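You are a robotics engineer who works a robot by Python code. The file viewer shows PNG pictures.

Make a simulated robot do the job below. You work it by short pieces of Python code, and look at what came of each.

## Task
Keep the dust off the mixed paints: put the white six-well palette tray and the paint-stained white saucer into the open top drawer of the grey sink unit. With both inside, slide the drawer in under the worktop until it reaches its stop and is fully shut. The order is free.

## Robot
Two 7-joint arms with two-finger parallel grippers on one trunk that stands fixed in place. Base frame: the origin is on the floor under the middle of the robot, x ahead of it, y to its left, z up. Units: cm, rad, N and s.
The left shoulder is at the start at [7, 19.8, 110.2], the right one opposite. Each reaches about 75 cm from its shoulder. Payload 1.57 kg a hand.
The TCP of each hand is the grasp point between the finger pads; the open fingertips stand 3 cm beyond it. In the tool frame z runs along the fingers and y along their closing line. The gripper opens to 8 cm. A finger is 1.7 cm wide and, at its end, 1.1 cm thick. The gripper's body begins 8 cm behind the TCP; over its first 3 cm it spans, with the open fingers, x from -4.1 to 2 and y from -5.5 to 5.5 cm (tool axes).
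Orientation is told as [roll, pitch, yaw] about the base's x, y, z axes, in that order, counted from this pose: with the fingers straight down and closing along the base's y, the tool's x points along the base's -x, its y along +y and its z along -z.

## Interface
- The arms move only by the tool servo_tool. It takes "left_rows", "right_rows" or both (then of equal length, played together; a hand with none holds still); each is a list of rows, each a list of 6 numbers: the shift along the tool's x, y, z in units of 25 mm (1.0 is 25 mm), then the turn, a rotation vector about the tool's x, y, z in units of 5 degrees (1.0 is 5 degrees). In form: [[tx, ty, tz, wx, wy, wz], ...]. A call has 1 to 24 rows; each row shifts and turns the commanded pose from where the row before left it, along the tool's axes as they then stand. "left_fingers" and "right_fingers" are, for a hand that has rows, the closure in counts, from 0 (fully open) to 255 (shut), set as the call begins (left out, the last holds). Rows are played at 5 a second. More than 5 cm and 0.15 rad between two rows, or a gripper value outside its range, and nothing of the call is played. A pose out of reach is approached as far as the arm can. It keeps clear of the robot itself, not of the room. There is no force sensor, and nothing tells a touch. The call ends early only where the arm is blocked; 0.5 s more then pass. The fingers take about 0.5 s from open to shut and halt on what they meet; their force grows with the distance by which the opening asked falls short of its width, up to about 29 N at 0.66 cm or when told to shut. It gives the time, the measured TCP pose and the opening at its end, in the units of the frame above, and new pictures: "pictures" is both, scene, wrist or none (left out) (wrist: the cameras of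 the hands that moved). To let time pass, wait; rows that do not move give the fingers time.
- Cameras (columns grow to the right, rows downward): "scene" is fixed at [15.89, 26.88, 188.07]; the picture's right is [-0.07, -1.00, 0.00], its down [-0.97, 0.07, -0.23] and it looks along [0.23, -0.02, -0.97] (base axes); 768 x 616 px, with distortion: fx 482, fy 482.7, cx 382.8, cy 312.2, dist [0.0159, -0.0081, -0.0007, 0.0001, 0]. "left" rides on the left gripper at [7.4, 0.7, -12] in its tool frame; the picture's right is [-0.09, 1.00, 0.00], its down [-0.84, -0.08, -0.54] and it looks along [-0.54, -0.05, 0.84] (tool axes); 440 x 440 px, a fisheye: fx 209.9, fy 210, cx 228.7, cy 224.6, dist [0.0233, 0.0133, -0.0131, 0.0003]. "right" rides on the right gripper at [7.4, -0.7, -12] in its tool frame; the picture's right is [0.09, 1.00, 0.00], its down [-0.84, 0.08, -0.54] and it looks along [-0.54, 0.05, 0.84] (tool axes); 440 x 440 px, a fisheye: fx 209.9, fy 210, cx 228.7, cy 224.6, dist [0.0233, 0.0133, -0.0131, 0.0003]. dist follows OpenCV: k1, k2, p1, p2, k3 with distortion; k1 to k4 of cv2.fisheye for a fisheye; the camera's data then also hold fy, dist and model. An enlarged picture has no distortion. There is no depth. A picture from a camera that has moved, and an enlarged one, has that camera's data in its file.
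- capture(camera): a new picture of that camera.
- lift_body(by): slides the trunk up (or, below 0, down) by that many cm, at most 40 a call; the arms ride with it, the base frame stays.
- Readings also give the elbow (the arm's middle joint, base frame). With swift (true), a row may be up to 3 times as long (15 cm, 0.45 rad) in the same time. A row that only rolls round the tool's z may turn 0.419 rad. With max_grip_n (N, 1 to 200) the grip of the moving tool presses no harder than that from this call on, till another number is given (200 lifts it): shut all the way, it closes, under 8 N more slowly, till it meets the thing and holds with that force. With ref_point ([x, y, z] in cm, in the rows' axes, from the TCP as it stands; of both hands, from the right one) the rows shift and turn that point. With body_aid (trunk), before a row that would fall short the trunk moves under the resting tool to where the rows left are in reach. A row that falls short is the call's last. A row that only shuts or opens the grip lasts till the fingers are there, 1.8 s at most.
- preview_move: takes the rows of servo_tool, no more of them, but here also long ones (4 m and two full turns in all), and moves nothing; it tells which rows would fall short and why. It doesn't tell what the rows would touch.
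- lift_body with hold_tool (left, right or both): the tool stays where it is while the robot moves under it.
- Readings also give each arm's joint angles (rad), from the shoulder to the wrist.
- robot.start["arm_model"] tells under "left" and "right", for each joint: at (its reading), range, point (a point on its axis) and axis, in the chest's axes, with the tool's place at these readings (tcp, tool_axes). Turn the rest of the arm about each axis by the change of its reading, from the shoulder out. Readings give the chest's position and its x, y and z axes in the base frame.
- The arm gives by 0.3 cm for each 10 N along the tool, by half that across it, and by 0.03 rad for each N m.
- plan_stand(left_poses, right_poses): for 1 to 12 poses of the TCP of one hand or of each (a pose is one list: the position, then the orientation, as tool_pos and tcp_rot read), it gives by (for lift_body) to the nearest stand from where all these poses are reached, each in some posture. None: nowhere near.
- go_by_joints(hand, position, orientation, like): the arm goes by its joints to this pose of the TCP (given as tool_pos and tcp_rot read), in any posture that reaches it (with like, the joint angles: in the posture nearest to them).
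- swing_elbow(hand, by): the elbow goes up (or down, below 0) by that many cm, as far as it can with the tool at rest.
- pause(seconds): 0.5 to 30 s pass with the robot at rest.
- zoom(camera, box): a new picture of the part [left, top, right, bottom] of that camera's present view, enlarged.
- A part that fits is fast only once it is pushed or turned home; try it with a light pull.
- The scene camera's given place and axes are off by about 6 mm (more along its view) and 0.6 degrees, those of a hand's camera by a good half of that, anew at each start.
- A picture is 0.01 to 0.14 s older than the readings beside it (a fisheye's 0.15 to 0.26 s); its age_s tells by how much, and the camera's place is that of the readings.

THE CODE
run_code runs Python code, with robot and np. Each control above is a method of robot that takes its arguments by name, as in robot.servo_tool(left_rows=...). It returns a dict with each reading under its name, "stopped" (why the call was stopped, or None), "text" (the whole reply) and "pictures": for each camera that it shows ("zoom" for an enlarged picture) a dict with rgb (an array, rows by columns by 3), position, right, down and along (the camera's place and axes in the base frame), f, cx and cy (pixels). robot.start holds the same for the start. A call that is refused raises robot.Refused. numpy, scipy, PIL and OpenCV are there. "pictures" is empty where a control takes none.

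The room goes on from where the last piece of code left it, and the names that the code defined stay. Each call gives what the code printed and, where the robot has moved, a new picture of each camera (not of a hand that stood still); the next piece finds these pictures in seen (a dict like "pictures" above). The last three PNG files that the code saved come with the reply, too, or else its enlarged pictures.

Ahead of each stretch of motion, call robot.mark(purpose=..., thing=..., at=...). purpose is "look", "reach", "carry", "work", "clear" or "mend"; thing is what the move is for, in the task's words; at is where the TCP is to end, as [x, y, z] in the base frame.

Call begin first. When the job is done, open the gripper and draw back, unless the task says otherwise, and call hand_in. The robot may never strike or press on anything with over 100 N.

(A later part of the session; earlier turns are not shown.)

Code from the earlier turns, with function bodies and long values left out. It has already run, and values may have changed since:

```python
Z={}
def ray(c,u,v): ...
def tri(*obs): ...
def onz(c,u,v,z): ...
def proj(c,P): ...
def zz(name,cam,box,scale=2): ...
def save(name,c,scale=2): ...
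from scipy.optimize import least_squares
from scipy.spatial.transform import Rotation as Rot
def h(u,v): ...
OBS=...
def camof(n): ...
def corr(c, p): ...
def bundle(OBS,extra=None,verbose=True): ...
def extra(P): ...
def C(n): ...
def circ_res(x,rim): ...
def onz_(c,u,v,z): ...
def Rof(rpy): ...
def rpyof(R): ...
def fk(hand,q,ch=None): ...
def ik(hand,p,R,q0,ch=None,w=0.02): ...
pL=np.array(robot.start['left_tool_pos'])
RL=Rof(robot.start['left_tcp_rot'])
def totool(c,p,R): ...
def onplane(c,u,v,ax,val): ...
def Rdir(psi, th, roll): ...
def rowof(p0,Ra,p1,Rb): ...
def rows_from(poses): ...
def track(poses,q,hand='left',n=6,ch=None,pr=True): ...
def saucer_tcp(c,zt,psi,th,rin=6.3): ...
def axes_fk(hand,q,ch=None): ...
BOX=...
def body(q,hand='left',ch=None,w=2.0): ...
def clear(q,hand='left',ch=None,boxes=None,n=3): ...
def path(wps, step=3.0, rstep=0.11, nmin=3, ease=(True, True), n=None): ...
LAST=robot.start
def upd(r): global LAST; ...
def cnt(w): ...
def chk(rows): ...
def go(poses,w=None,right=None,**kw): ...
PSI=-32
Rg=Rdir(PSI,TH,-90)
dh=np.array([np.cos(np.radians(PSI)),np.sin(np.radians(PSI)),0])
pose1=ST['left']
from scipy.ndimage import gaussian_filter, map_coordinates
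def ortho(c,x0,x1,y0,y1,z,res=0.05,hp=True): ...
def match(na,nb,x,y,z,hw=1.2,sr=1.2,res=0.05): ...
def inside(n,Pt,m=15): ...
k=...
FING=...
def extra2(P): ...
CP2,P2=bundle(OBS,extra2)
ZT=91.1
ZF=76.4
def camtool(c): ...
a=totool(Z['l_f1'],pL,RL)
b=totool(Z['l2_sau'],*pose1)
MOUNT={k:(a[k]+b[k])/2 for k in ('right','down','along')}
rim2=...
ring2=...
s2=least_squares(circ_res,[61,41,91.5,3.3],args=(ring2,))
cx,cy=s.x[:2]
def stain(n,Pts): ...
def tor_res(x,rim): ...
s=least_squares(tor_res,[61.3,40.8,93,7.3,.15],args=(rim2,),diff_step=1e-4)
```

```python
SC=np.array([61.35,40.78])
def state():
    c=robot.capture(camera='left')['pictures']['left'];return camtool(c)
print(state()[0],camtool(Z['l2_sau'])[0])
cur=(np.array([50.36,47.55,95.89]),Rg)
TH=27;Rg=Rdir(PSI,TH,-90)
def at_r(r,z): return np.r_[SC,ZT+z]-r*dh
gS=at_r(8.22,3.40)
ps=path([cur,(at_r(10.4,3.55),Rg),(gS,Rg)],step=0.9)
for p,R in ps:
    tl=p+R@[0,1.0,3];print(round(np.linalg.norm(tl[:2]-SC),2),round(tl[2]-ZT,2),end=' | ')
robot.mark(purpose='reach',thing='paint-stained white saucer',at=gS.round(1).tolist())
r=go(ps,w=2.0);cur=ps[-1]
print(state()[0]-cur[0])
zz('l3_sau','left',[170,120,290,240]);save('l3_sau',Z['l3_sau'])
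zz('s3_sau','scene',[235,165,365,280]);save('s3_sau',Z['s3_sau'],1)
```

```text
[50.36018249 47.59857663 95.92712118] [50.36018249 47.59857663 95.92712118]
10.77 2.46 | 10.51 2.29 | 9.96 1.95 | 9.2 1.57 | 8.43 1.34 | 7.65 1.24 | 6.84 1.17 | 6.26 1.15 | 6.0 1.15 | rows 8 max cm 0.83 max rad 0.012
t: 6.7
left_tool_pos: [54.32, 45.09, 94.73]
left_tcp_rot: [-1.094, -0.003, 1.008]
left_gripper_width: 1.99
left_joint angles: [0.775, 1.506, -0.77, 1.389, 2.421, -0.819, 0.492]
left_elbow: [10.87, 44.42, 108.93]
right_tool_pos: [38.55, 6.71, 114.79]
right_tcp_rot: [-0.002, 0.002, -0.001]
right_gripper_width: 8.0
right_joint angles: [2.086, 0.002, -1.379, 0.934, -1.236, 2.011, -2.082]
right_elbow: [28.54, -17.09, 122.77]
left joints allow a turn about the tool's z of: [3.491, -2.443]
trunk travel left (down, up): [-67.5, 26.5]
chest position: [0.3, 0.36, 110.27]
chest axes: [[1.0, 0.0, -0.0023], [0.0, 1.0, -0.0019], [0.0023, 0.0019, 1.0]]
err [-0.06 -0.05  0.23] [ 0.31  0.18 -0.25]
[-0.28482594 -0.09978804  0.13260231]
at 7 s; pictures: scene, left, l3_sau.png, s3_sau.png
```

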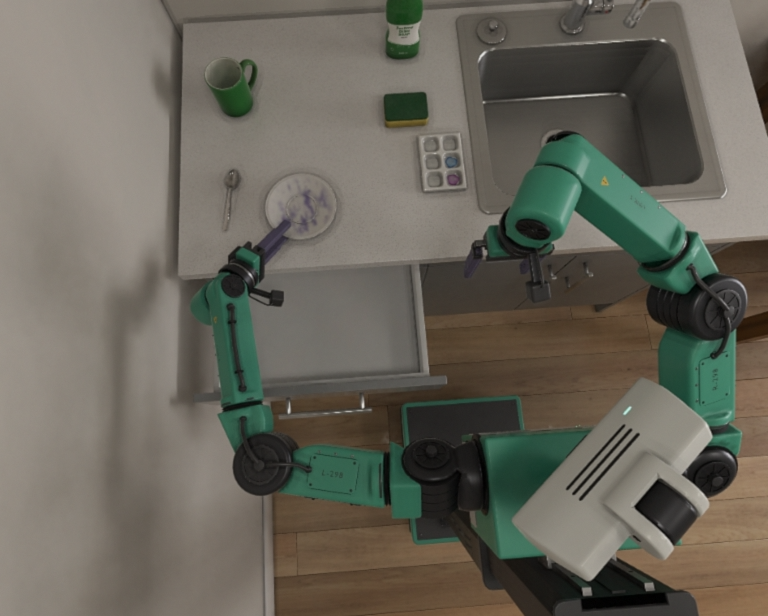

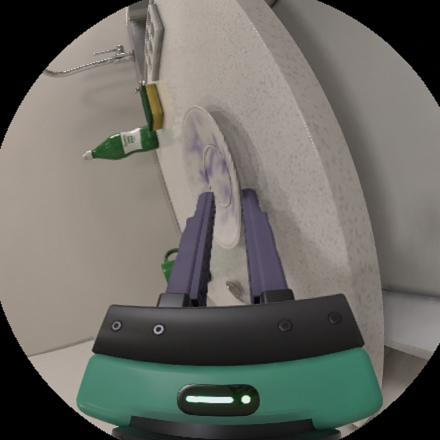

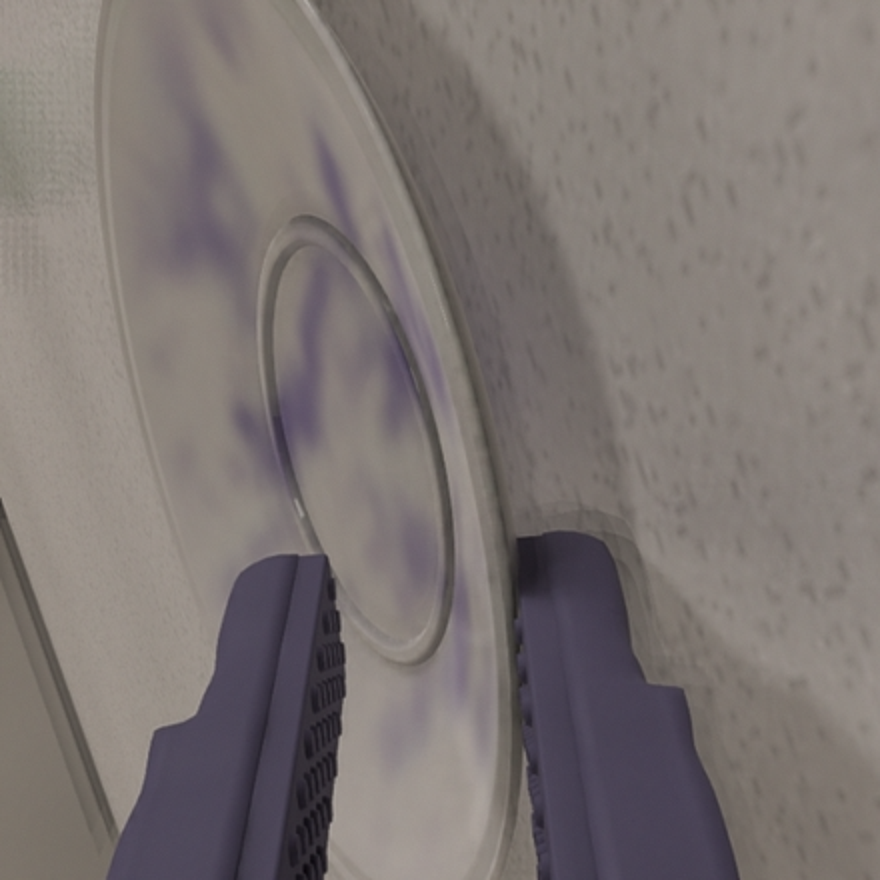

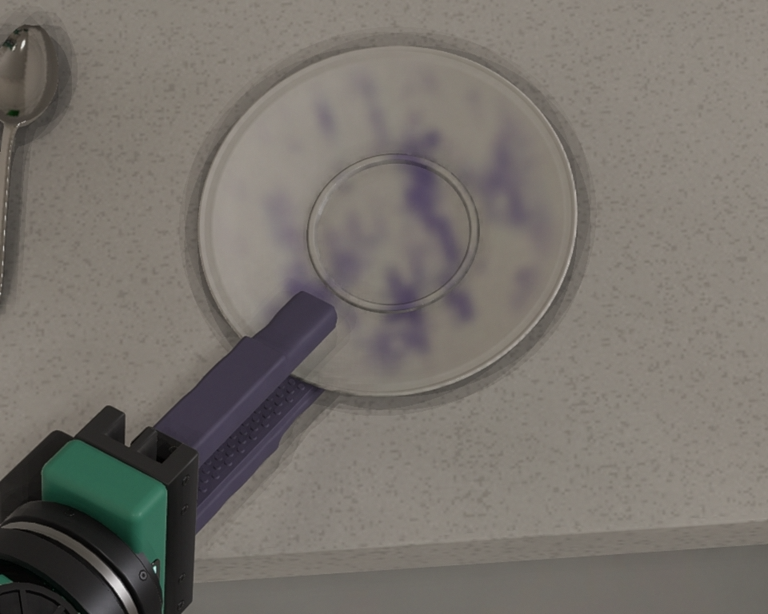

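```python
pc,Rc=camtool(Z['l3_sau'])
for (x,y) in [(50.5,42.5),(52,43),(52,41),(53.5,43),(50.5,44.5)]:
    print(x,y,match('s2_sau','l3_sau',x,y,ZT,hw=0.7,sr=0.6,res=0.03))
tl=pc+Rc@[0,1.0,3];print('lower tip r,z',np.linalg.norm(tl[:2]-SC),tl[2]-ZT)
print('body corner',(pc+Rc@[0,5.5,-8])-[0,0,ZT])
print(onz(C('s3_sau'),320,397,92.6),pc+Rc@[0.85,1.1,1.5])
```

```text
50.5 42.5 (array([0.18, 0.39]), np.float32(0.23520866))
52 43 (array([-0.27, -0.12]), np.float32(0.961571))
52 41 (array([-0.27, -0.12]), np.float32(0.9652144))
53.5 43 (array([-0.27, -0.12]), np.float32(0.6676673))
50.5 44.5 (array([-0.39,  0.18]), np.float32(0.1480259))
lower tip r,z 6.203485181220943 1.270866983417747
body corner [45.9528822  50.17953328  2.30206142]
[54.16 43.74 92.6 ] [54.34242919 43.87400017 92.96817951]
at 7 s; pictures: none, as the robot has not moved
```

```python
robot.mark(purpose='reach',thing='paint-stained white saucer',at=gS.round(1).tolist())
r=robot.servo_tool(left_rows=[[0]*6],left_fingers=255);upd(r);print(r['left_gripper_width'],r['left_tool_pos'],r['t'])
if 0.05<r['left_gripper_width']<1.0:
    up=gS+[0,0,3.5]-0.5*dh
    ps=path([cur,(up,Rg)],step=1.2)
    robot.mark(purpose='carry',thing='paint-stained white saucer',at=up.round(1).tolist())
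    r=go(ps);cur=ps[-1]
zz('l4_sau','left',[150,95,290,260]);save('l4_sau',Z['l4_sau'])
zz('s4_sau','scene',[235,165,365,280]);save('s4_sau',Z['s4_sau'],1)
zz('r4_sau','right',[320,195,420,295]);save('r4_sau',Z['r4_sau'])
```

```text
0.16 [54.34, 45.12, 94.76] 7.2
rows 5 max cm 1.14 max rad 0.0
t: 8.5
left_tool_pos: [53.88, 45.4, 98.05]
left_tcp_rot: [-1.095, -0.004, 1.011]
left_gripper_width: 0.17
left_joint angles: [0.81, 1.55, -0.731, 1.426, 2.384, -0.862, 0.576]
left_elbow: [10.2, 44.59, 109.99]
right_tool_pos: [38.58, 6.72, 114.78]
right_tcp_rot: [-0.002, 0.002, -0.001]
right_gripper_width: 8.0
right_joint angles: [2.086, 0.002, -1.379, 0.934, -1.236, 2.011, -2.082]
right_elbow: [28.33, -17.27, 123.1]
left joints allow a turn about the tool's z of: [3.491, -2.443]
trunk travel left (down, up): [-67.5, 26.5]
chest position: [0.34, 0.38, 110.27]
chest axes: [[1.0, 0.0, -0.0027], [0.0, 1.0, -0.0021], [0.0027, 0.0021, 1.0]]
err [-0.08 -0.    0.05] [ 0.33  0.1  -0.07]
at 9 s; pictures: scene, left, l4_sau.png, s4_sau.png, r4_sau.png
```

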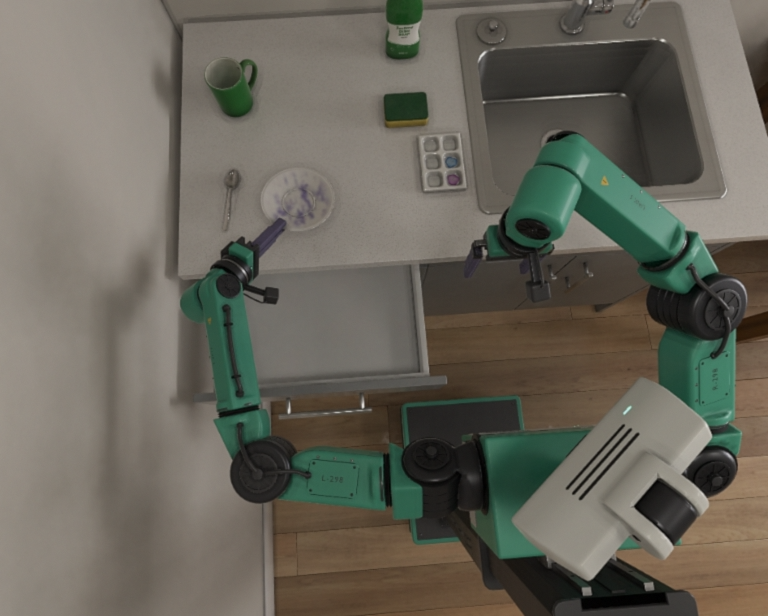

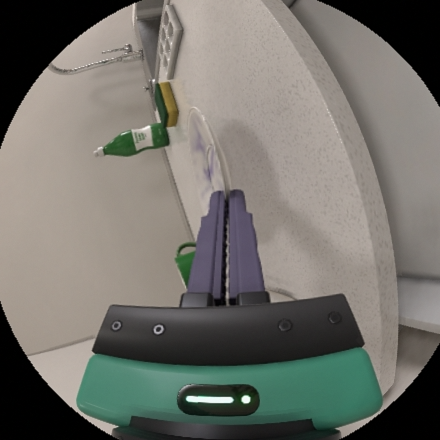

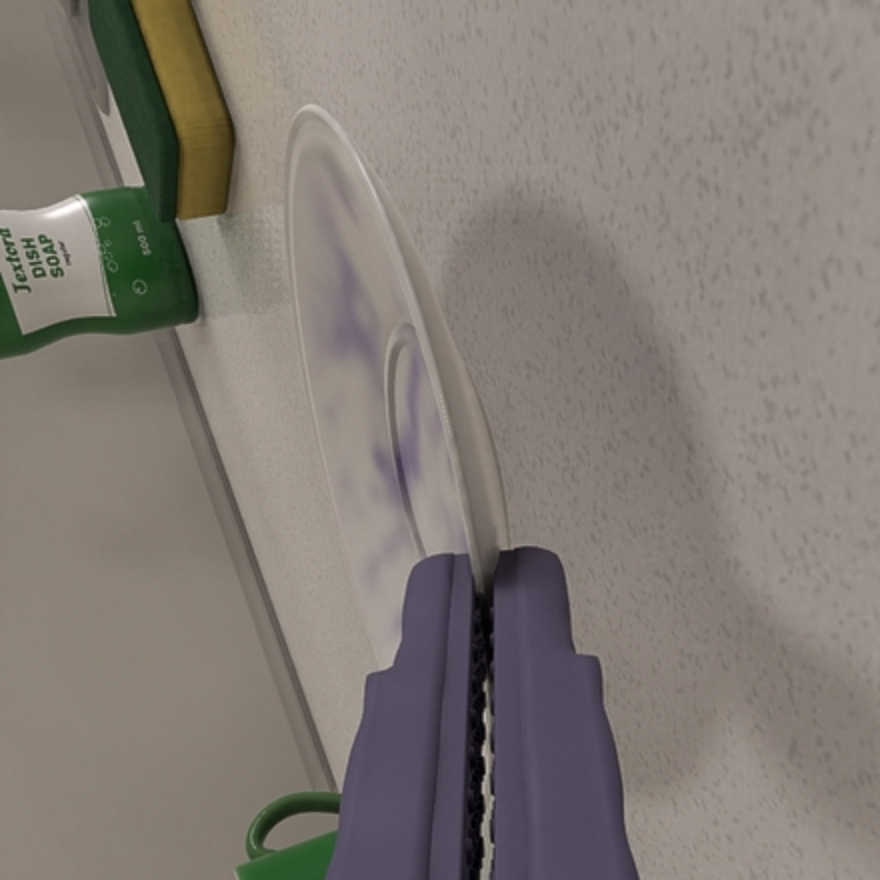

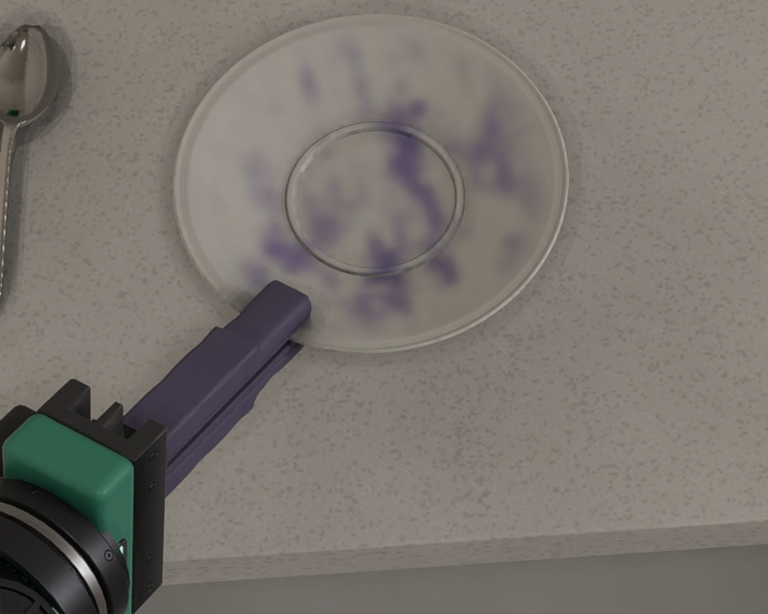

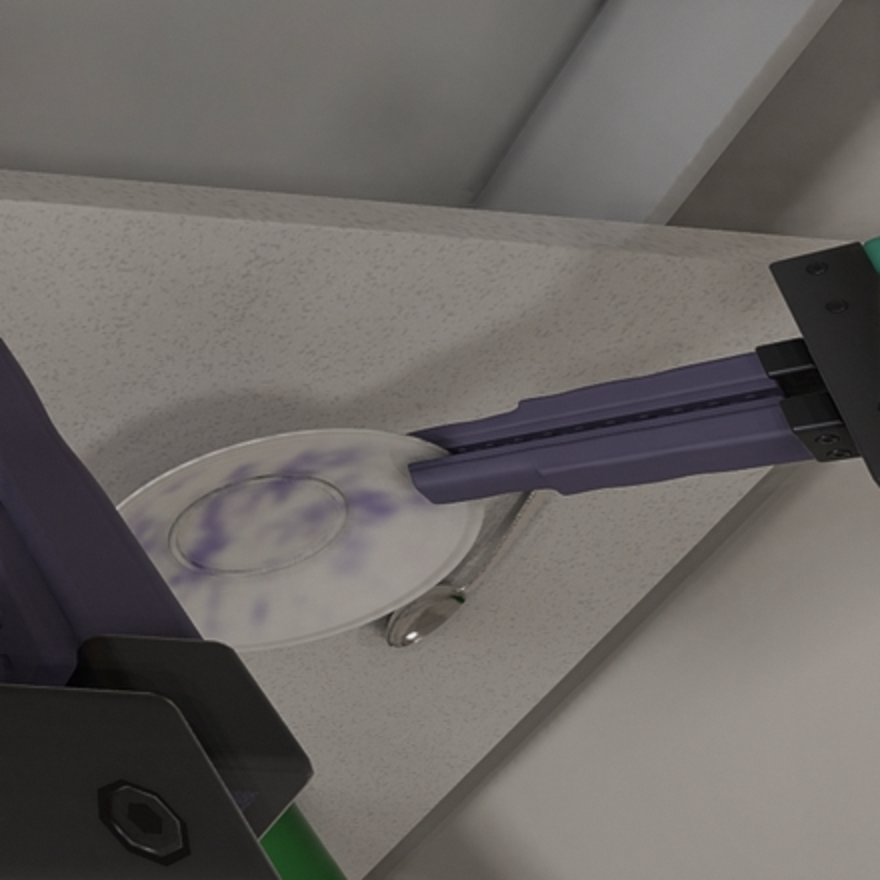

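```python
def disc(x):
    n=np.array([x[3],x[4],1.]);n/=np.linalg.norm(n);a=np.cross([0,1,0],n);a/=np.linalg.norm(a);return np.array(x[:3]),n,a,np.cross(n,a)
def disc_res(x,rim,Rm=7.28,rm=.13):
    c0,n,a,b=disc(x);th=np.linspace(0,2*np.pi,3000)[:,None];Pc=c0+Rm*(np.cos(th)*a+np.sin(th)*b);r=[]
    for nm,pts in rim.items():
        c=C(nm)
        for u,v in pts:
            o,d=ray(c,u,v);dist=np.linalg.norm(np.cross(Pc-o,d),axis=1).min()
            p=o+d*((c0-o)@n)/(d@n);r.append(np.sign(np.linalg.norm(p-c0)-Rm)*dist-rm)
    return np.array(r)
rim4={'s4_sau':[(173,190),(569,178),(385,14),(365,352),(225,75),(505,55),(515,288),(215,290)],
'l4_sau':[h(310,103),h(285,200),h(298,330),h(330,480),h(362,160),h(418,305)],
'r4_sau':[h(330,429),h(200,460),h(265,650),h(420,598),h(483,515),h(125,503)]}
s=least_squares(disc_res,[61,41,96.5,0.05,0.],args=(rim4,),x_scale=[1,1,1,.1,.1],diff_step=None);print(s.x.round(3),s.fun.round(2))
c0,n,a,b=disc(s.x);print('tilt fwd',np.degrees(np.arcsin(n@dh)),'side',np.degrees(np.arcsin(n@np.cross([0,0,1],dh))))
print('in tool',cur[1].T@(c0-cur[0]),cur[1].T@n)
print('rim r at TCP',np.linalg.norm(c0[:2]-cur[0][:2]),c0[2]-cur[0][2])
```

```text
[ 6.1374e+01  4.0798e+01  9.6240e+01  1.1600e-01 -5.4000e-02] [ 0.13  0.03  0.05  0.02  0.03  0.04 -0.19  0.08  0.05  0.02  0.04  0.01
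 -0.1  -0.16  0.18  0.13 -0.09  0.01 -0.04  0.15]
tilt fwd 7.250546064408081 side 0.8944130638294829
in tool [-0.02815122 -2.39586203  8.57790941] [-0.01560982 -0.9410698  -0.33785199]
rim r at TCP 8.730717235308482 -1.7595606784226732
at 9 s; pictures: none, as the robot has not moved
```

```python
BOX['top'][1][2]=ZT;BOX['floor'][1][2]=ZF;BOX['wall'][0][1]=70.3
BOX['front']=([22.5,13.1,73],[24.2,64.75,87.55]);BOX['fwall']=([24,16,75],[25.45,62,84.35]);BOX['rwall']=([24,16,75],[60,17.4,84.35]);BOX['lwall']=([24,60.6,75],[60,62,84.35])
cT=cur[1].T@(c0-cur[0]);nT=cur[1].T@n
def sau_clear(p,R):
    c=p+R@cT;nn=R@nT;a=np.cross([0,1,0],nn);a/=np.linalg.norm(a);b=np.cross(nn,a);th=np.linspace(0,2*np.pi,60)[:,None]
    Pts=np.r_[c+7.45*(np.cos(th)*a+np.sin(th)*b),c-1.92*nn+4*(np.cos(th)*a+np.sin(th)*b)]
    return min((round(float(np.linalg.norm(np.maximum(0,np.maximum(np.array(lo)-Pts,Pts-np.array(hi))),axis=1).min()),1),k) for k,(lo,hi) in BOX.items())
Rd=Rdir(-90,27,-90)
hov=np.array([37.6,35.9,ZF+3.45+1.8])
wps=[cur,(np.array([45.5,40.5,98.3]),Rdir(-62,27,-90)),(np.array([38.4,36.6,95.0]),Rdir(-87,27,-90)),(np.array([37.6,35.9,88.5]),Rd),(hov,Rd)]
ps=path(wps,step=2.0,rstep=0.085)
qs=track(ps,np.array(LAST['left_joint angles']),n=1,pr=False)
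for (p,R),q in zip(ps[1:],qs): print(p.round(1),q.round(2),sau_clear(p,R),clear(q,n=2))
print(robot.preview_move(left_rows=rows_from(ps))['text'])
```

```text
[53.5 45.1 98. ] [ 0.81  1.54 -0.73  1.4   2.4  -0.9   0.54] (2.8, 'top') [(('body', 'top'), 5.6), (('body', 'cab'), 9.1)]
[52.5 44.6 98.1] [ 0.81  1.55 -0.72  1.38  2.45 -0.96  0.48] (2.9, 'top') [(('body', 'top'), 5.8), (('body', 'cab'), 9.3)]
[51.2 43.8 98.2] [ 0.81  1.55 -0.72  1.37  2.5  -1.05  0.42] (2.9, 'top') [(('body', 'top'), 6.0), (('wrist', 'wall'), 9.2)]
[50.  43.  98.3] [ 0.81  1.56 -0.72  1.35  2.54 -1.13  0.36] (3.0, 'top') [(('body', 'top'), 6.2), (('wrist', 'wall'), 8.9)]
[48.7 42.3 98.3] [ 0.81  1.56 -0.72  1.34  2.57 -1.21  0.3 ] (3.0, 'top') [(('body', 'top'), 6.4), (('wrist', 'wall'), 8.7)]
[47.4 41.6 98.3] [ 0.81  1.56 -0.72  1.33  2.59 -1.29  0.26] (3.0, 'top') [(('body', 'top'), 6.6), (('wrist', 'wall'), 8.5)]
[46.1 40.8 98.3] [ 0.81  1.56 -0.72  1.33  2.61 -1.36  0.22] (3.0, 'top') [(('body', 'top'), 6.8), (('wrist', 'wall'), 8.5)]
[44.7 40.1 98.3] [ 0.81  1.56 -0.72  1.33  2.62 -1.44  0.18] (3.0, 'top') [(('body', 'top'), 7.1), (('wrist', 'wall'), 8.5)]
[43.2 39.2 97.9] [ 0.81  1.56 -0.72  1.33  2.63 -1.51  0.13] (2.7, 'top') [(('body', 'top'), 7.2), (('wrist', 'wall'), 8.7)]
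[41.6 38.4 97.4] [ 0.8   1.56 -0.73  1.33  2.64 -1.59  0.07] (2.5, 'top') [(('body', 'top'), 7.1), (('wrist', 'wall'), 9.0)]
[40.1 37.6 96.7] [ 0.79  1.55 -0.74  1.34  2.65 -1.64  0.02] (3.2, 'top') [(('body', 'top'), 7.1), (('wrist', 'wall'), 9.5)]
[39.  37.  95.8] [ 0.78  1.55 -0.75  1.36  2.65 -1.68 -0.03] (2.9, 'top') [(('body', 'top'), 7.0), (('wrist', 'wall'), 9.9)]
[38.4 36.6 94.9] [ 0.77  1.54 -0.76  1.37  2.64 -1.69 -0.06] (2.8, 'top') [(('body', 'top'), 6.8), (('body', 'cab'), 10.0)]
[38.  36.3 93.4] [ 0.75  1.53 -0.78  1.36  2.64 -1.68 -0.1 ] (2.7, 'top') [(('body', 'top'), 6.5), (('hand', 'top'), 9.2)]
[37.8 36.  91.3] [ 0.72  1.5  -0.8   1.35  2.62 -1.67 -0.15] (3.1, 'top') [(('body', 'top'), 6.5), (('hand', 'top'), 8.0)]
[37.6 35.9 89.2] [ 0.7   1.47 -0.82  1.32  2.6  -1.66 -0.2 ] (3.2, 'rwall') [(('cam', 'front'), 6.5), (('body', 'top'), 6.6)]
[37.6 35.9 87.3] [ 0.68  1.44 -0.84  1.29  2.59 -1.65 -0.24] (2.4, 'rwall') [(('cam', 'front'), 5.1), (('hand', 'top'), 6.5)]
[37.6 35.9 85.4] [ 0.66  1.4  -0.85  1.25  2.57 -1.64 -0.28] (2.4, 'rwall') [(('cam', 'front'), 4.0), (('cam', 'fwall'), 5.2)]
[37.6 35.9 83.5] [ 0.65  1.35 -0.86  1.2   2.54 -1.64 -0.32] (2.4, 'rwall') [(('cam', 'front'), 3.3), (('cam', 'fwall'), 3.8)]
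[37.6 35.9 82.2] [ 0.64  1.32 -0.87  1.16  2.53 -1.63 -0.34] (1.6, 'floor') [(('cam', 'fwall'), 2.9), (('cam', 'front'), 3.2)]
[37.6 35.9 81.6] [ 0.64  1.31 -0.87  1.15  2.52 -1.63 -0.36] (1.1, 'floor') [(('cam', 'fwall'), 2.6), (('cam', 'front'), 3.2)]
every row is in reach
at 9 s; pictures: scene
```

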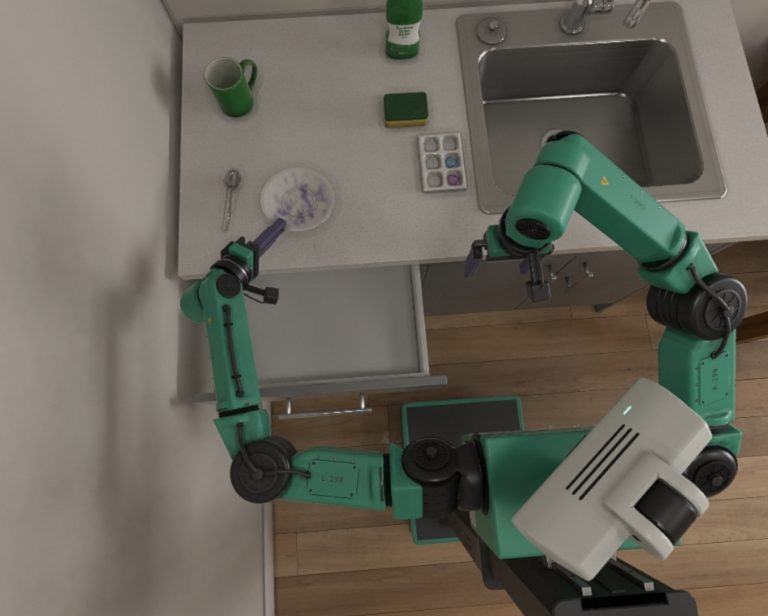

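```python
hov=np.array([37.6,35.9,ZF+6.0]);wps[-1]=(hov,Rd)
ps=path(wps,step=2.0,rstep=0.085)
robot.mark(purpose='carry',thing='paint-stained white saucer',at=hov.round(1).tolist())
r=go(ps);cur=ps[-1]
print(state()[0]-cur[0],clear(np.array(r['left_joint angles']),n=5))
zz('l5_sau','left',[130,20,370,260]);save('l5_sau',Z['l5_sau'])
zz('s5_sau','scene',[310,255,450,385]);save('s5_sau',Z['s5_sau'],1)
zz('r5_sau','right',[250,70,380,200]);save('r5_sau',Z['r5_sau'])
```

```text
rows 20 max cm 2.22 max rad 0.1
t: 12.9
left_tool_pos: [37.69, 35.93, 82.49]
left_tcp_rot: [-1.096, 0.001, 0.001]
left_gripper_width: 0.2
left_joint angles: [0.604, 1.339, -0.833, 1.199, 2.525, -1.621, -0.33]
left_elbow: [13.16, 43.39, 104.73]
right_tool_pos: [38.58, 6.72, 114.78]
right_tcp_rot: [-0.002, 0.002, -0.001]
right_gripper_width: 8.0
right_joint angles: [2.086, 0.002, -1.379, 0.935, -1.236, 2.011, -2.082]
right_elbow: [28.33, -17.27, 123.1]
left joints allow a turn about the tool's z of: [2.793, -3.316]
trunk travel left (down, up): [-67.5, 26.5]
chest position: [0.34, 0.37, 110.27]
chest axes: [[1.0, 0.0, -0.0026], [0.0, 1.0, -0.002], [0.0026, 0.002, 1.0]]
err [0.09 0.03 0.09] [0.2  0.06 0.06]
[-0.00028558  0.04076385  0.04340511] [(('cam', 'fwall'), 3.0), (('cam', 'front'), 3.1), (('wrist', 'lwall'), 4.8), (('body', 'floor'), 4.8), (('hand', 'top'), 6.3)]
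at 13 s; pictures: scene, left, l5_sau.png, s5_sau.png, r5_sau.png
```

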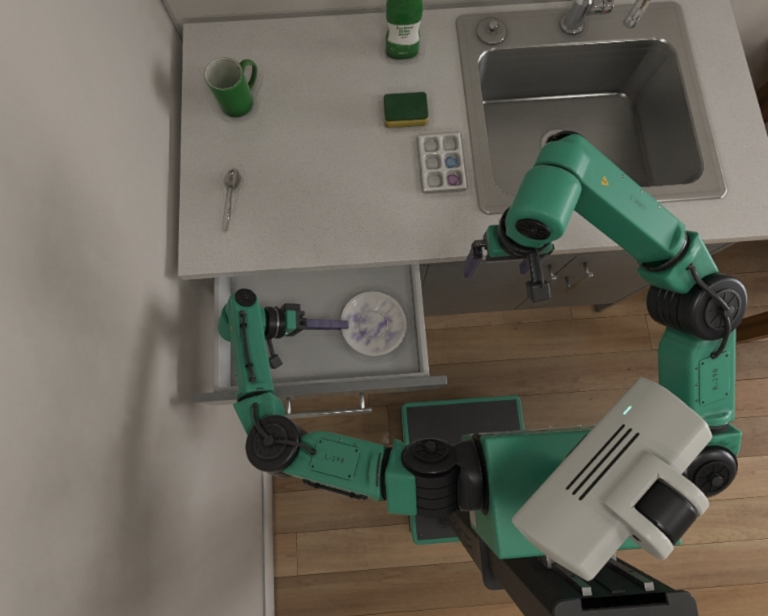

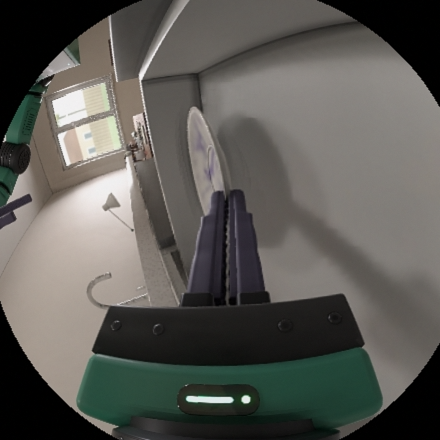

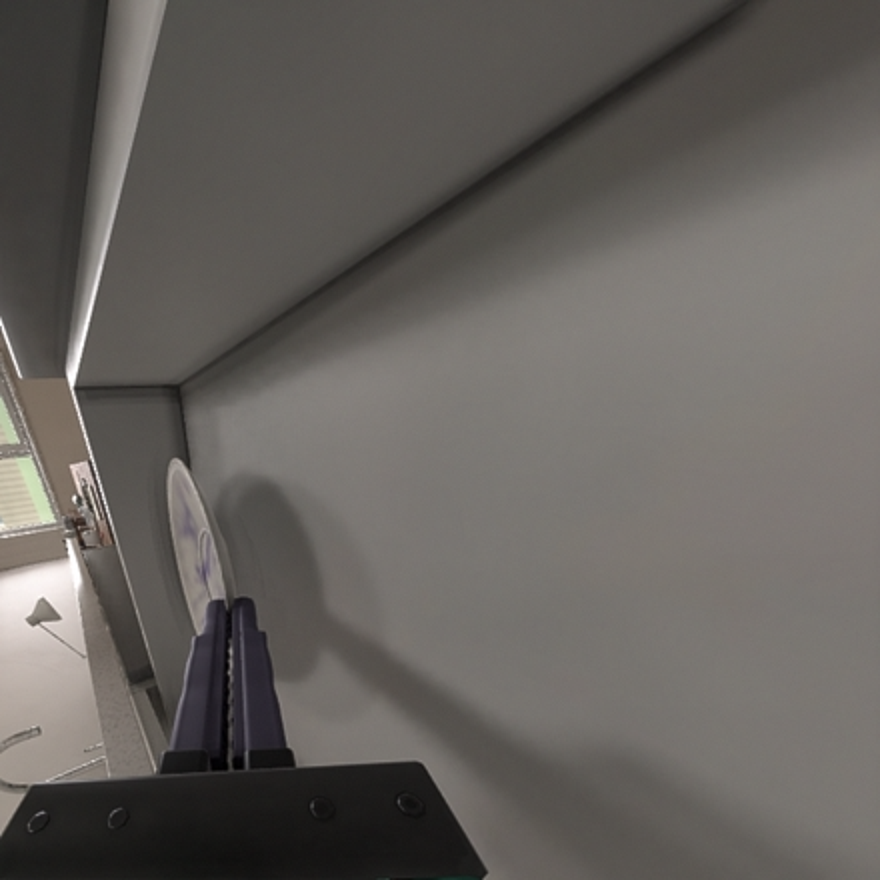

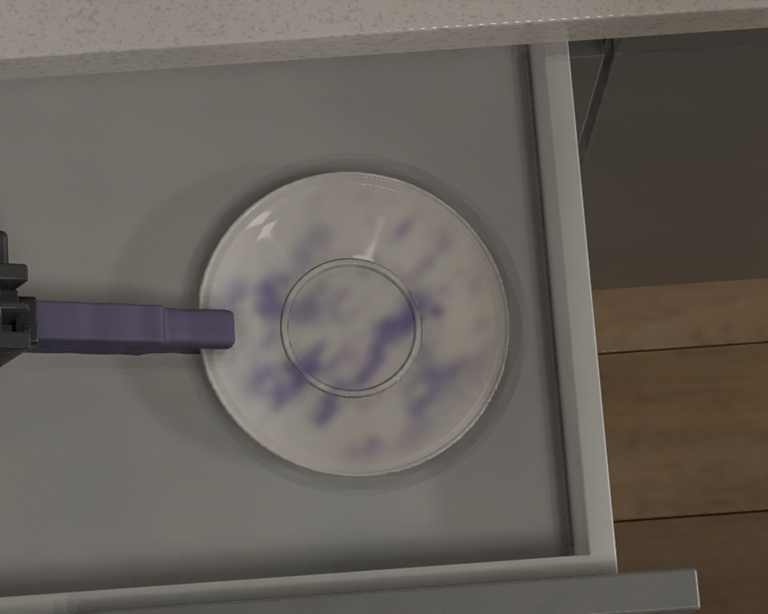

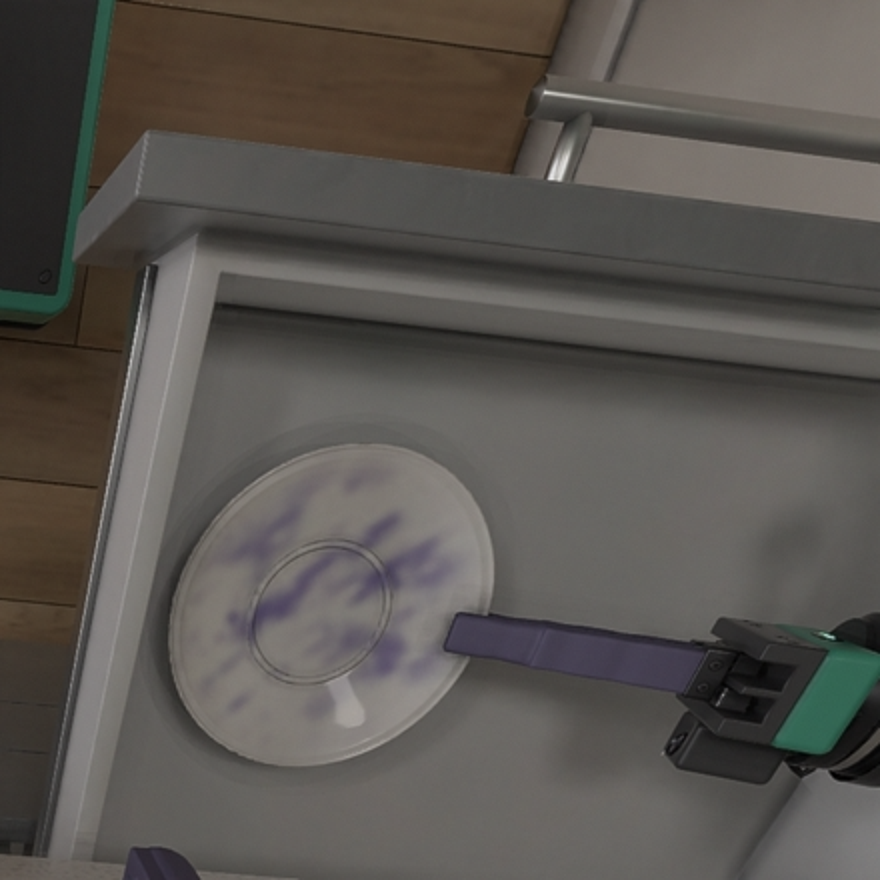

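```python
c=C('l5_sau')
print('corner floor',onplane(c,*h(180,387),1,17.4),'corner top',onplane(c,*h(75,387),1,17.4))
print('front floor line',[onplane(c,*h(*uv),0,25.45).tolist() for uv in [(300,303),(500,172),(700,30)]])
print('front top line',[onplane(c,*h(*uv),0,25.45).tolist() for uv in [(100,290),(135,140),(165,10)]])
print('right floor',onplane(c,*h(190,460),1,17.4))
rim5={'s5_sau':[(509,320),(355,172),(360,476),(203,280),(245,215),(468,218),(468,432),(250,437)],
'l5_sau':[h(176,458),h(167,490),h(175,555),h(200,500)],
'r5_sau':[h(365,443),h(494,570),h(300,767),h(168,630),h(235,495),h(425,710)]}
s=least_squares(disc_res,[37.6,27.2,80.6,0.0,-0.12],args=(rim5,),x_scale=[1,1,1,.1,.1]);print(s.x.round(3),s.fun.round(2))
c5,n5,a,b=disc(s.x);print(np.degrees(np.arccos(n5[2])),cur[1].T@(c5-cur[0]),cur[1].T@n5)
zz('l5_b','left',[165,55,255,215]);save('l5_b',Z['l5_b'])
```

```text
corner floor [25.61 17.4  76.23] corner top [25.47 17.4  84.  ]
front floor line [[25.45, 32.46, 76.22], [25.45, 39.51, 76.05], [25.45, 42.34, 76.27]]
front top line [[25.45, 32.15, 84.02], [25.45, 37.94, 84.1], [25.45, 39.91, 84.13]]
right floor [30.52 17.4  76.26]
[ 3.7590e+01  2.7083e+01  8.0852e+01 -1.0000e-02 -1.5000e-01] [-0.02 -0.07 -0.01  0.12 -0.07  0.13  0.05  0.15 -0.06 -0.01 -0.02 -0.02
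 -0.04  0.07  0.1   0.05  0.03 -0.08]
8.552447698191076 [ 0.0097768  -2.62338525  8.55889323] [ 0.00977523 -0.9484677  -0.31672301]
at 13 s; pictures: l5_b.png
```

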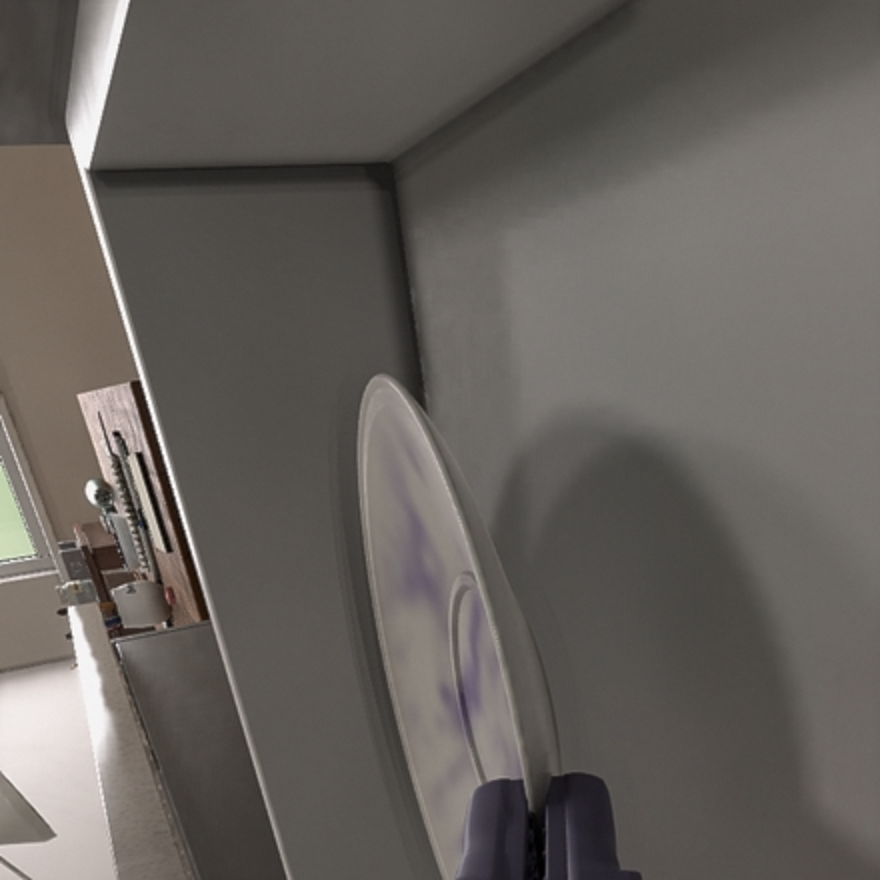

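```python
ZF=76.2;BOX['floor'][1][2]=ZF
_body=body
def body(q,hand='left',ch=None,w=2.0):
    S=[s for s in _body(q,hand,ch) if s[0]!='wrist']
    p,R,pts=fk(hand,q,ch);ax=axes_fk(hand,q);u=ax[4];v=np.cross(ax[5],u)
    for k in (-4,-1,3):
        for t in np.linspace(0,2*np.pi,12,endpoint=False): S.append(('wrist',pts[5]+k*ax[5]+3.6*(np.cos(t)*u+np.sin(t)*v),0.1))
    return S
Rp=Rdir(-90,24,-90);pl=np.array([37.6,35.3,ZF+3.35])
ps=path([cur,(pl,Rp)],n=6)
tipT=np.array([0,1.0,3.0]);tip0=pl+Rp@tipT
def by_tip(t,th): R=Rdir(-90,th,-90);return (np.array(t)-R@tipT,R)
out=[(pl,Rp),by_tip(tip0+[0,1.2,0.1],27),by_tip(tip0+[0,2.4,0.7],32),by_tip(tip0+[0,3.2,4],38)]
qs=track(ps[-2:]+out[1:],np.array(LAST['left_joint angles']),n=2,pr=False)
for q in qs: print(clear(q,n=4))
robot.mark(purpose='carry',thing='paint-stained white saucer',at=pl.round(1).tolist())
r=go(ps);cur=ps[-1];print(state()[0]-cur[0])
zz('l6_b','left',[165,85,295,235]);save('l6_b',Z['l6_b'])
```

```text
[(('body', 'floor'), 1.5), (('wrist', 'lwall'), 1.7), (('cam', 'fwall'), 1.9), (('cam', 'front'), 3.2)]
[(('cam', 'fwall'), 2.0), (('wrist', 'lwall'), 2.1), (('body', 'floor'), 2.2), (('cam', 'front'), 3.2)]
[(('cam', 'fwall'), 2.6), (('cam', 'front'), 3.2), (('body', 'floor'), 3.8), (('wrist', 'lwall'), 4.0)]
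[(('cam', 'front'), 4.4), (('cam', 'fwall'), 5.9), (('hand', 'top'), 6.3), (('body', 'top'), 6.7)]
rows 6 max cm 0.71 max rad 0.013
t: 14.3
left_tool_pos: [37.58, 35.27, 79.69]
left_tcp_rot: [-1.153, -0.003, -0.001]
left_gripper_width: 0.17
left_joint angles: [0.583, 1.229, -0.831, 1.065, 2.512, -1.658, -0.407]
left_elbow: [14.35, 42.72, 102.83]
right_tool_pos: [38.57, 6.72, 114.78]
right_tcp_rot: [-0.002, 0.002, -0.001]
right_gripper_width: 8.0
right_joint angles: [2.086, 0.002, -1.381, 0.934, -1.236, 2.011, -2.082]
right_elbow: [28.29, -17.0, 122.86]
left joints allow a turn about the tool's z of: [2.618, -3.491]
trunk travel left (down, up): [-67.5, 26.5]
chest position: [0.32, 0.36, 110.27]
chest axes: [[1.0, 0.0, -0.0024], [0.0, 1.0, -0.0019], [0.0024, 0.0019, 1.0]]
err [-0.02 -0.03  0.14] [-0.06 -0.17 -0.06]
[-0.03515554 -0.07016929  0.10099035]
at 14 s; pictures: scene, left, l6_b.png
```

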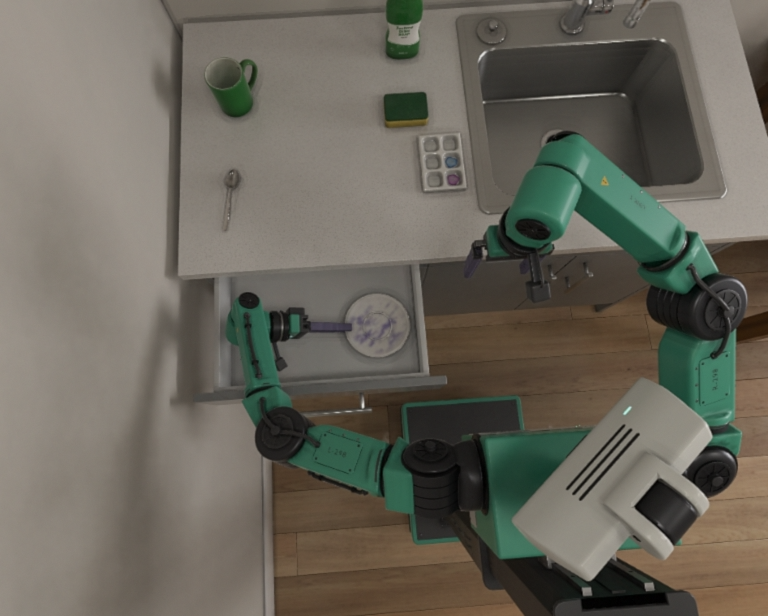

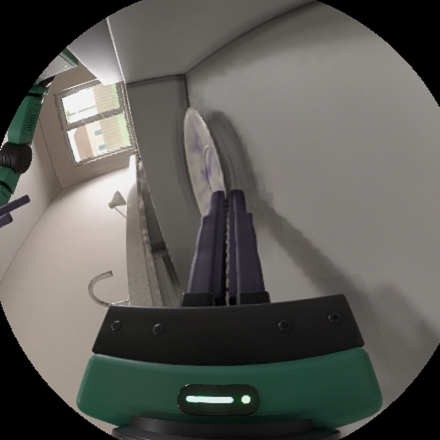

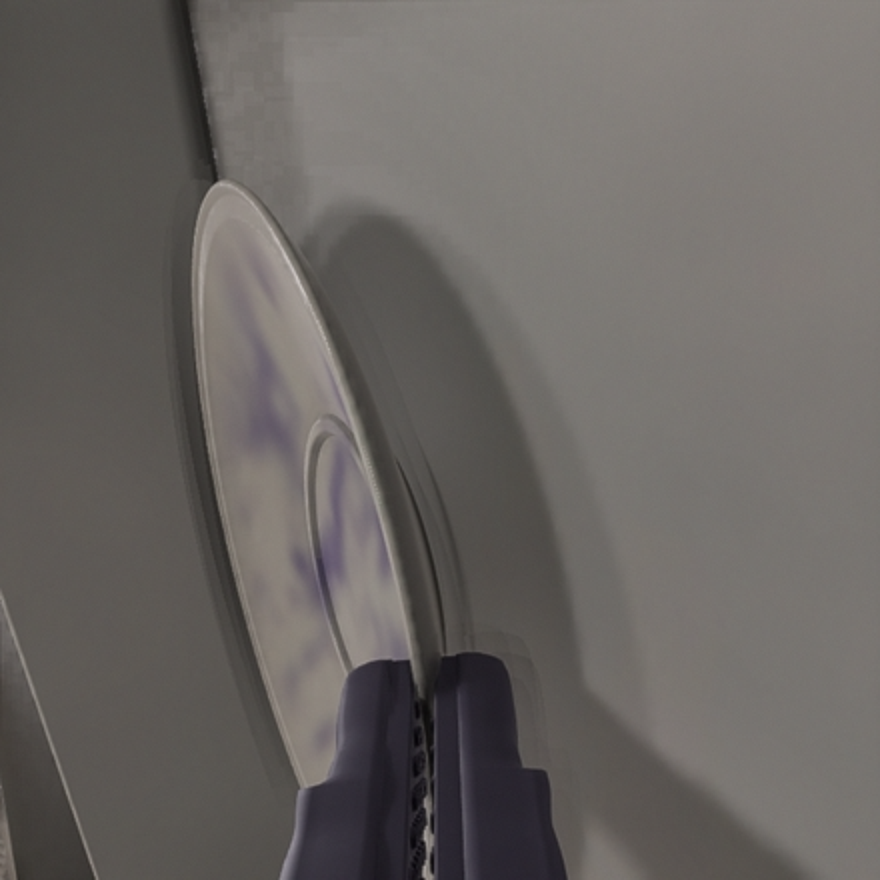

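```python
zz('s6_sau','scene',[310,255,450,385]);save('s6_sau',Z['s6_sau'],1)
zz('r6_sau','right',[250,70,380,200]);save('r6_sau',Z['r6_sau'])
# in-hand comparison from the hand camera alone
def inhand(n,pts):
    pc,Rc=camtool(Z[n]);c=totool(C(n),pc,Rc);return [ray(c,*p)[1].round(3) for p in pts]
print(inhand('l5_b',[h(381,374),h(358,455),h(468,572)]))
print(inhand('l6_b',[h(226,181),h(192,290),h(327,414)]))
rim6={'l6_b':[h(226,181),h(192,290),h(205,450),h(245,630),h(295,778),h(275,220),h(330,335)]}
def f6(x): return np.r_[disc_res(x,rim6),(x[0]-37.6)*3,(x[3]+0.01)*30,(x[1]-26.55)*2]
s=least_squares(f6,[37.6,26.6,78.6,0.0,-0.05],x_scale=[1,1,1,.1,.1]);print(s.x.round(3),s.fun.round(2))
c=C('l6_b');print(onplane(c,*h(188,0),1,17.4),onplane(c,*h(216,170),1,17.4))
```

```text
[array([-0.003, -0.157,  0.988]), array([-0.068, -0.192,  0.979]), array([-0.187, -0.098,  0.977])]
[array([-0.003, -0.167,  0.986]), array([-0.077, -0.209,  0.975]), array([-0.186, -0.111,  0.976])]
[ 3.7606e+01  2.6545e+01  7.8799e+01 -9.0000e-03 -4.9000e-02] [-0.07 -0.01  0.07  0.02 -0.11 -0.03 -0.01  0.02  0.03 -0.01]
[26.86 17.4  76.55] [30.08 17.4  76.6 ]
at 14 s; pictures: s6_sau.png, r6_sau.png
```

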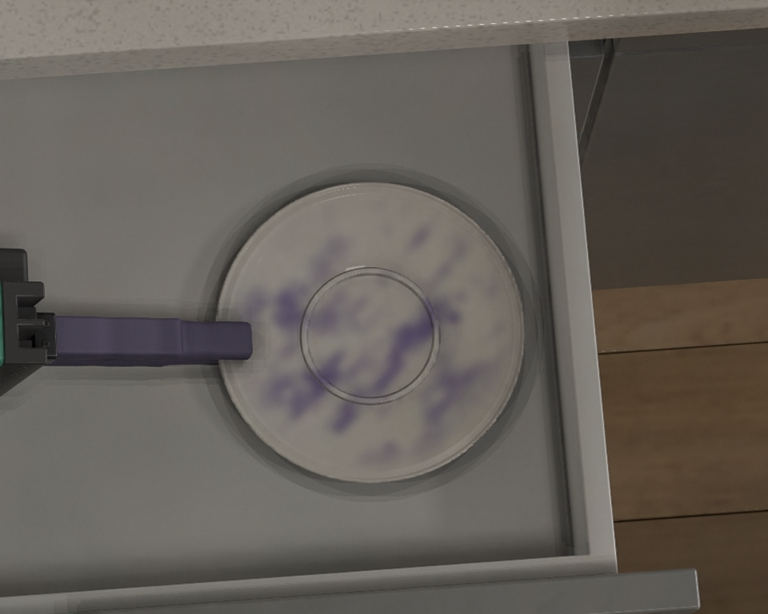

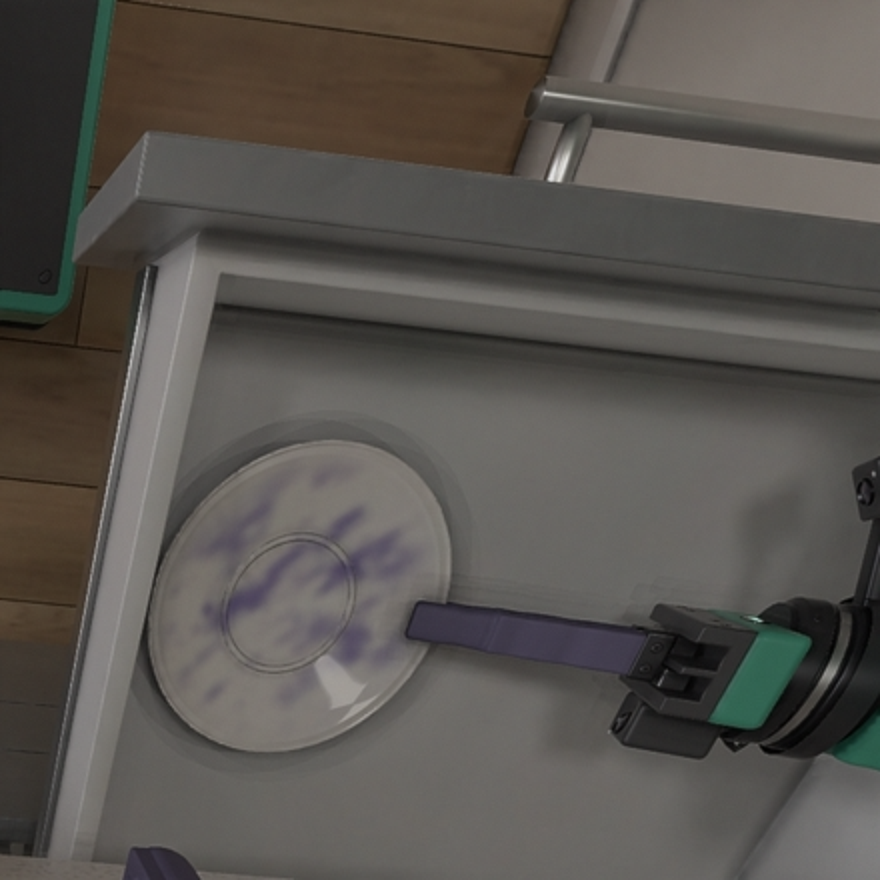

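```python
ZF=76.65;BOX['floor'][1][2]=ZF
tipT=np.array([0,0.8,3.0]);tip0=pl+Rp@tipT
out=[cur,by_tip(tip0+[0,1.2,0.12],26),by_tip(tip0+[0,2.5,0.7],31),by_tip(tip0+[0,3.2,4],38),by_tip(tip0+[0.3,2.5,9],45)]
ps=path(out,step=1.4,rstep=0.06)
for p,R in ps: print((p+R@tipT-tip0).round(2),end=' ')
qs=track(ps,np.array(LAST['left_joint angles']),n=1,pr=False);print(min(clear(q,n=1)[0][1] for q in qs))
robot.mark(purpose='clear',thing='paint-stained white saucer',at=ps[-1][0].round(1).tolist())
r=robot.servo_tool(left_rows=[[0]*6],left_fingers=cnt(1.6));upd(r);print(r['left_gripper_width'],r['left_tool_pos'])
if r['left_gripper_width']>1.2:
    r=go(ps);cur=ps[-1]
zz('s7_sau','scene',[310,255,450,385]);save('s7_sau',Z['s7_sau'],1)
```

```text
[0. 0. 0.] [0.   0.54 0.03] [0.   1.45 0.17] [0.   2.35 0.54] [0.   2.75 1.31] [0.   3.04 2.63] [0.   3.2  4.01] [0.02 3.22 5.25] [0.09 3.11 6.5 ] [0.19 2.87 7.75] [0.26 2.63 8.62] [0.3 2.5 9. ] 1.2
1.53 [37.6, 35.23, 79.7]
rows 11 max cm 1.46 max rad 0.059
t: 17.7
left_tool_pos: [37.86, 36.76, 89.47]
left_tcp_rot: [-0.782, 0.0, 0.001]
left_gripper_width: 1.59
left_joint angles: [0.684, 1.595, -0.754, 1.597, 2.37, -1.511, -0.044]
left_elbow: [9.32, 44.86, 110.52]
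right_tool_pos: [38.56, 6.72, 114.78]
right_tcp_rot: [-0.002, 0.002, -0.001]
right_gripper_width: 8.0
right_joint angles: [2.086, 0.0, -1.381, 0.932, -1.236, 2.011, -2.084]
right_elbow: [28.29, -17.0, 122.86]
left joints allow a turn about the tool's z of: [2.967, -2.967]
trunk travel left (down, up): [-67.5, 26.5]
chest position: [0.3, 0.35, 110.27]
chest axes: [[1.0, 0.0, -0.0023], [0.0, 1.0, -0.0018], [0.0023, 0.0018, 1.0]]
err [-0.04 -0.18  0.18] [0.19 0.   0.06]
at 18 s; pictures: scene, left, s7_sau.png
```

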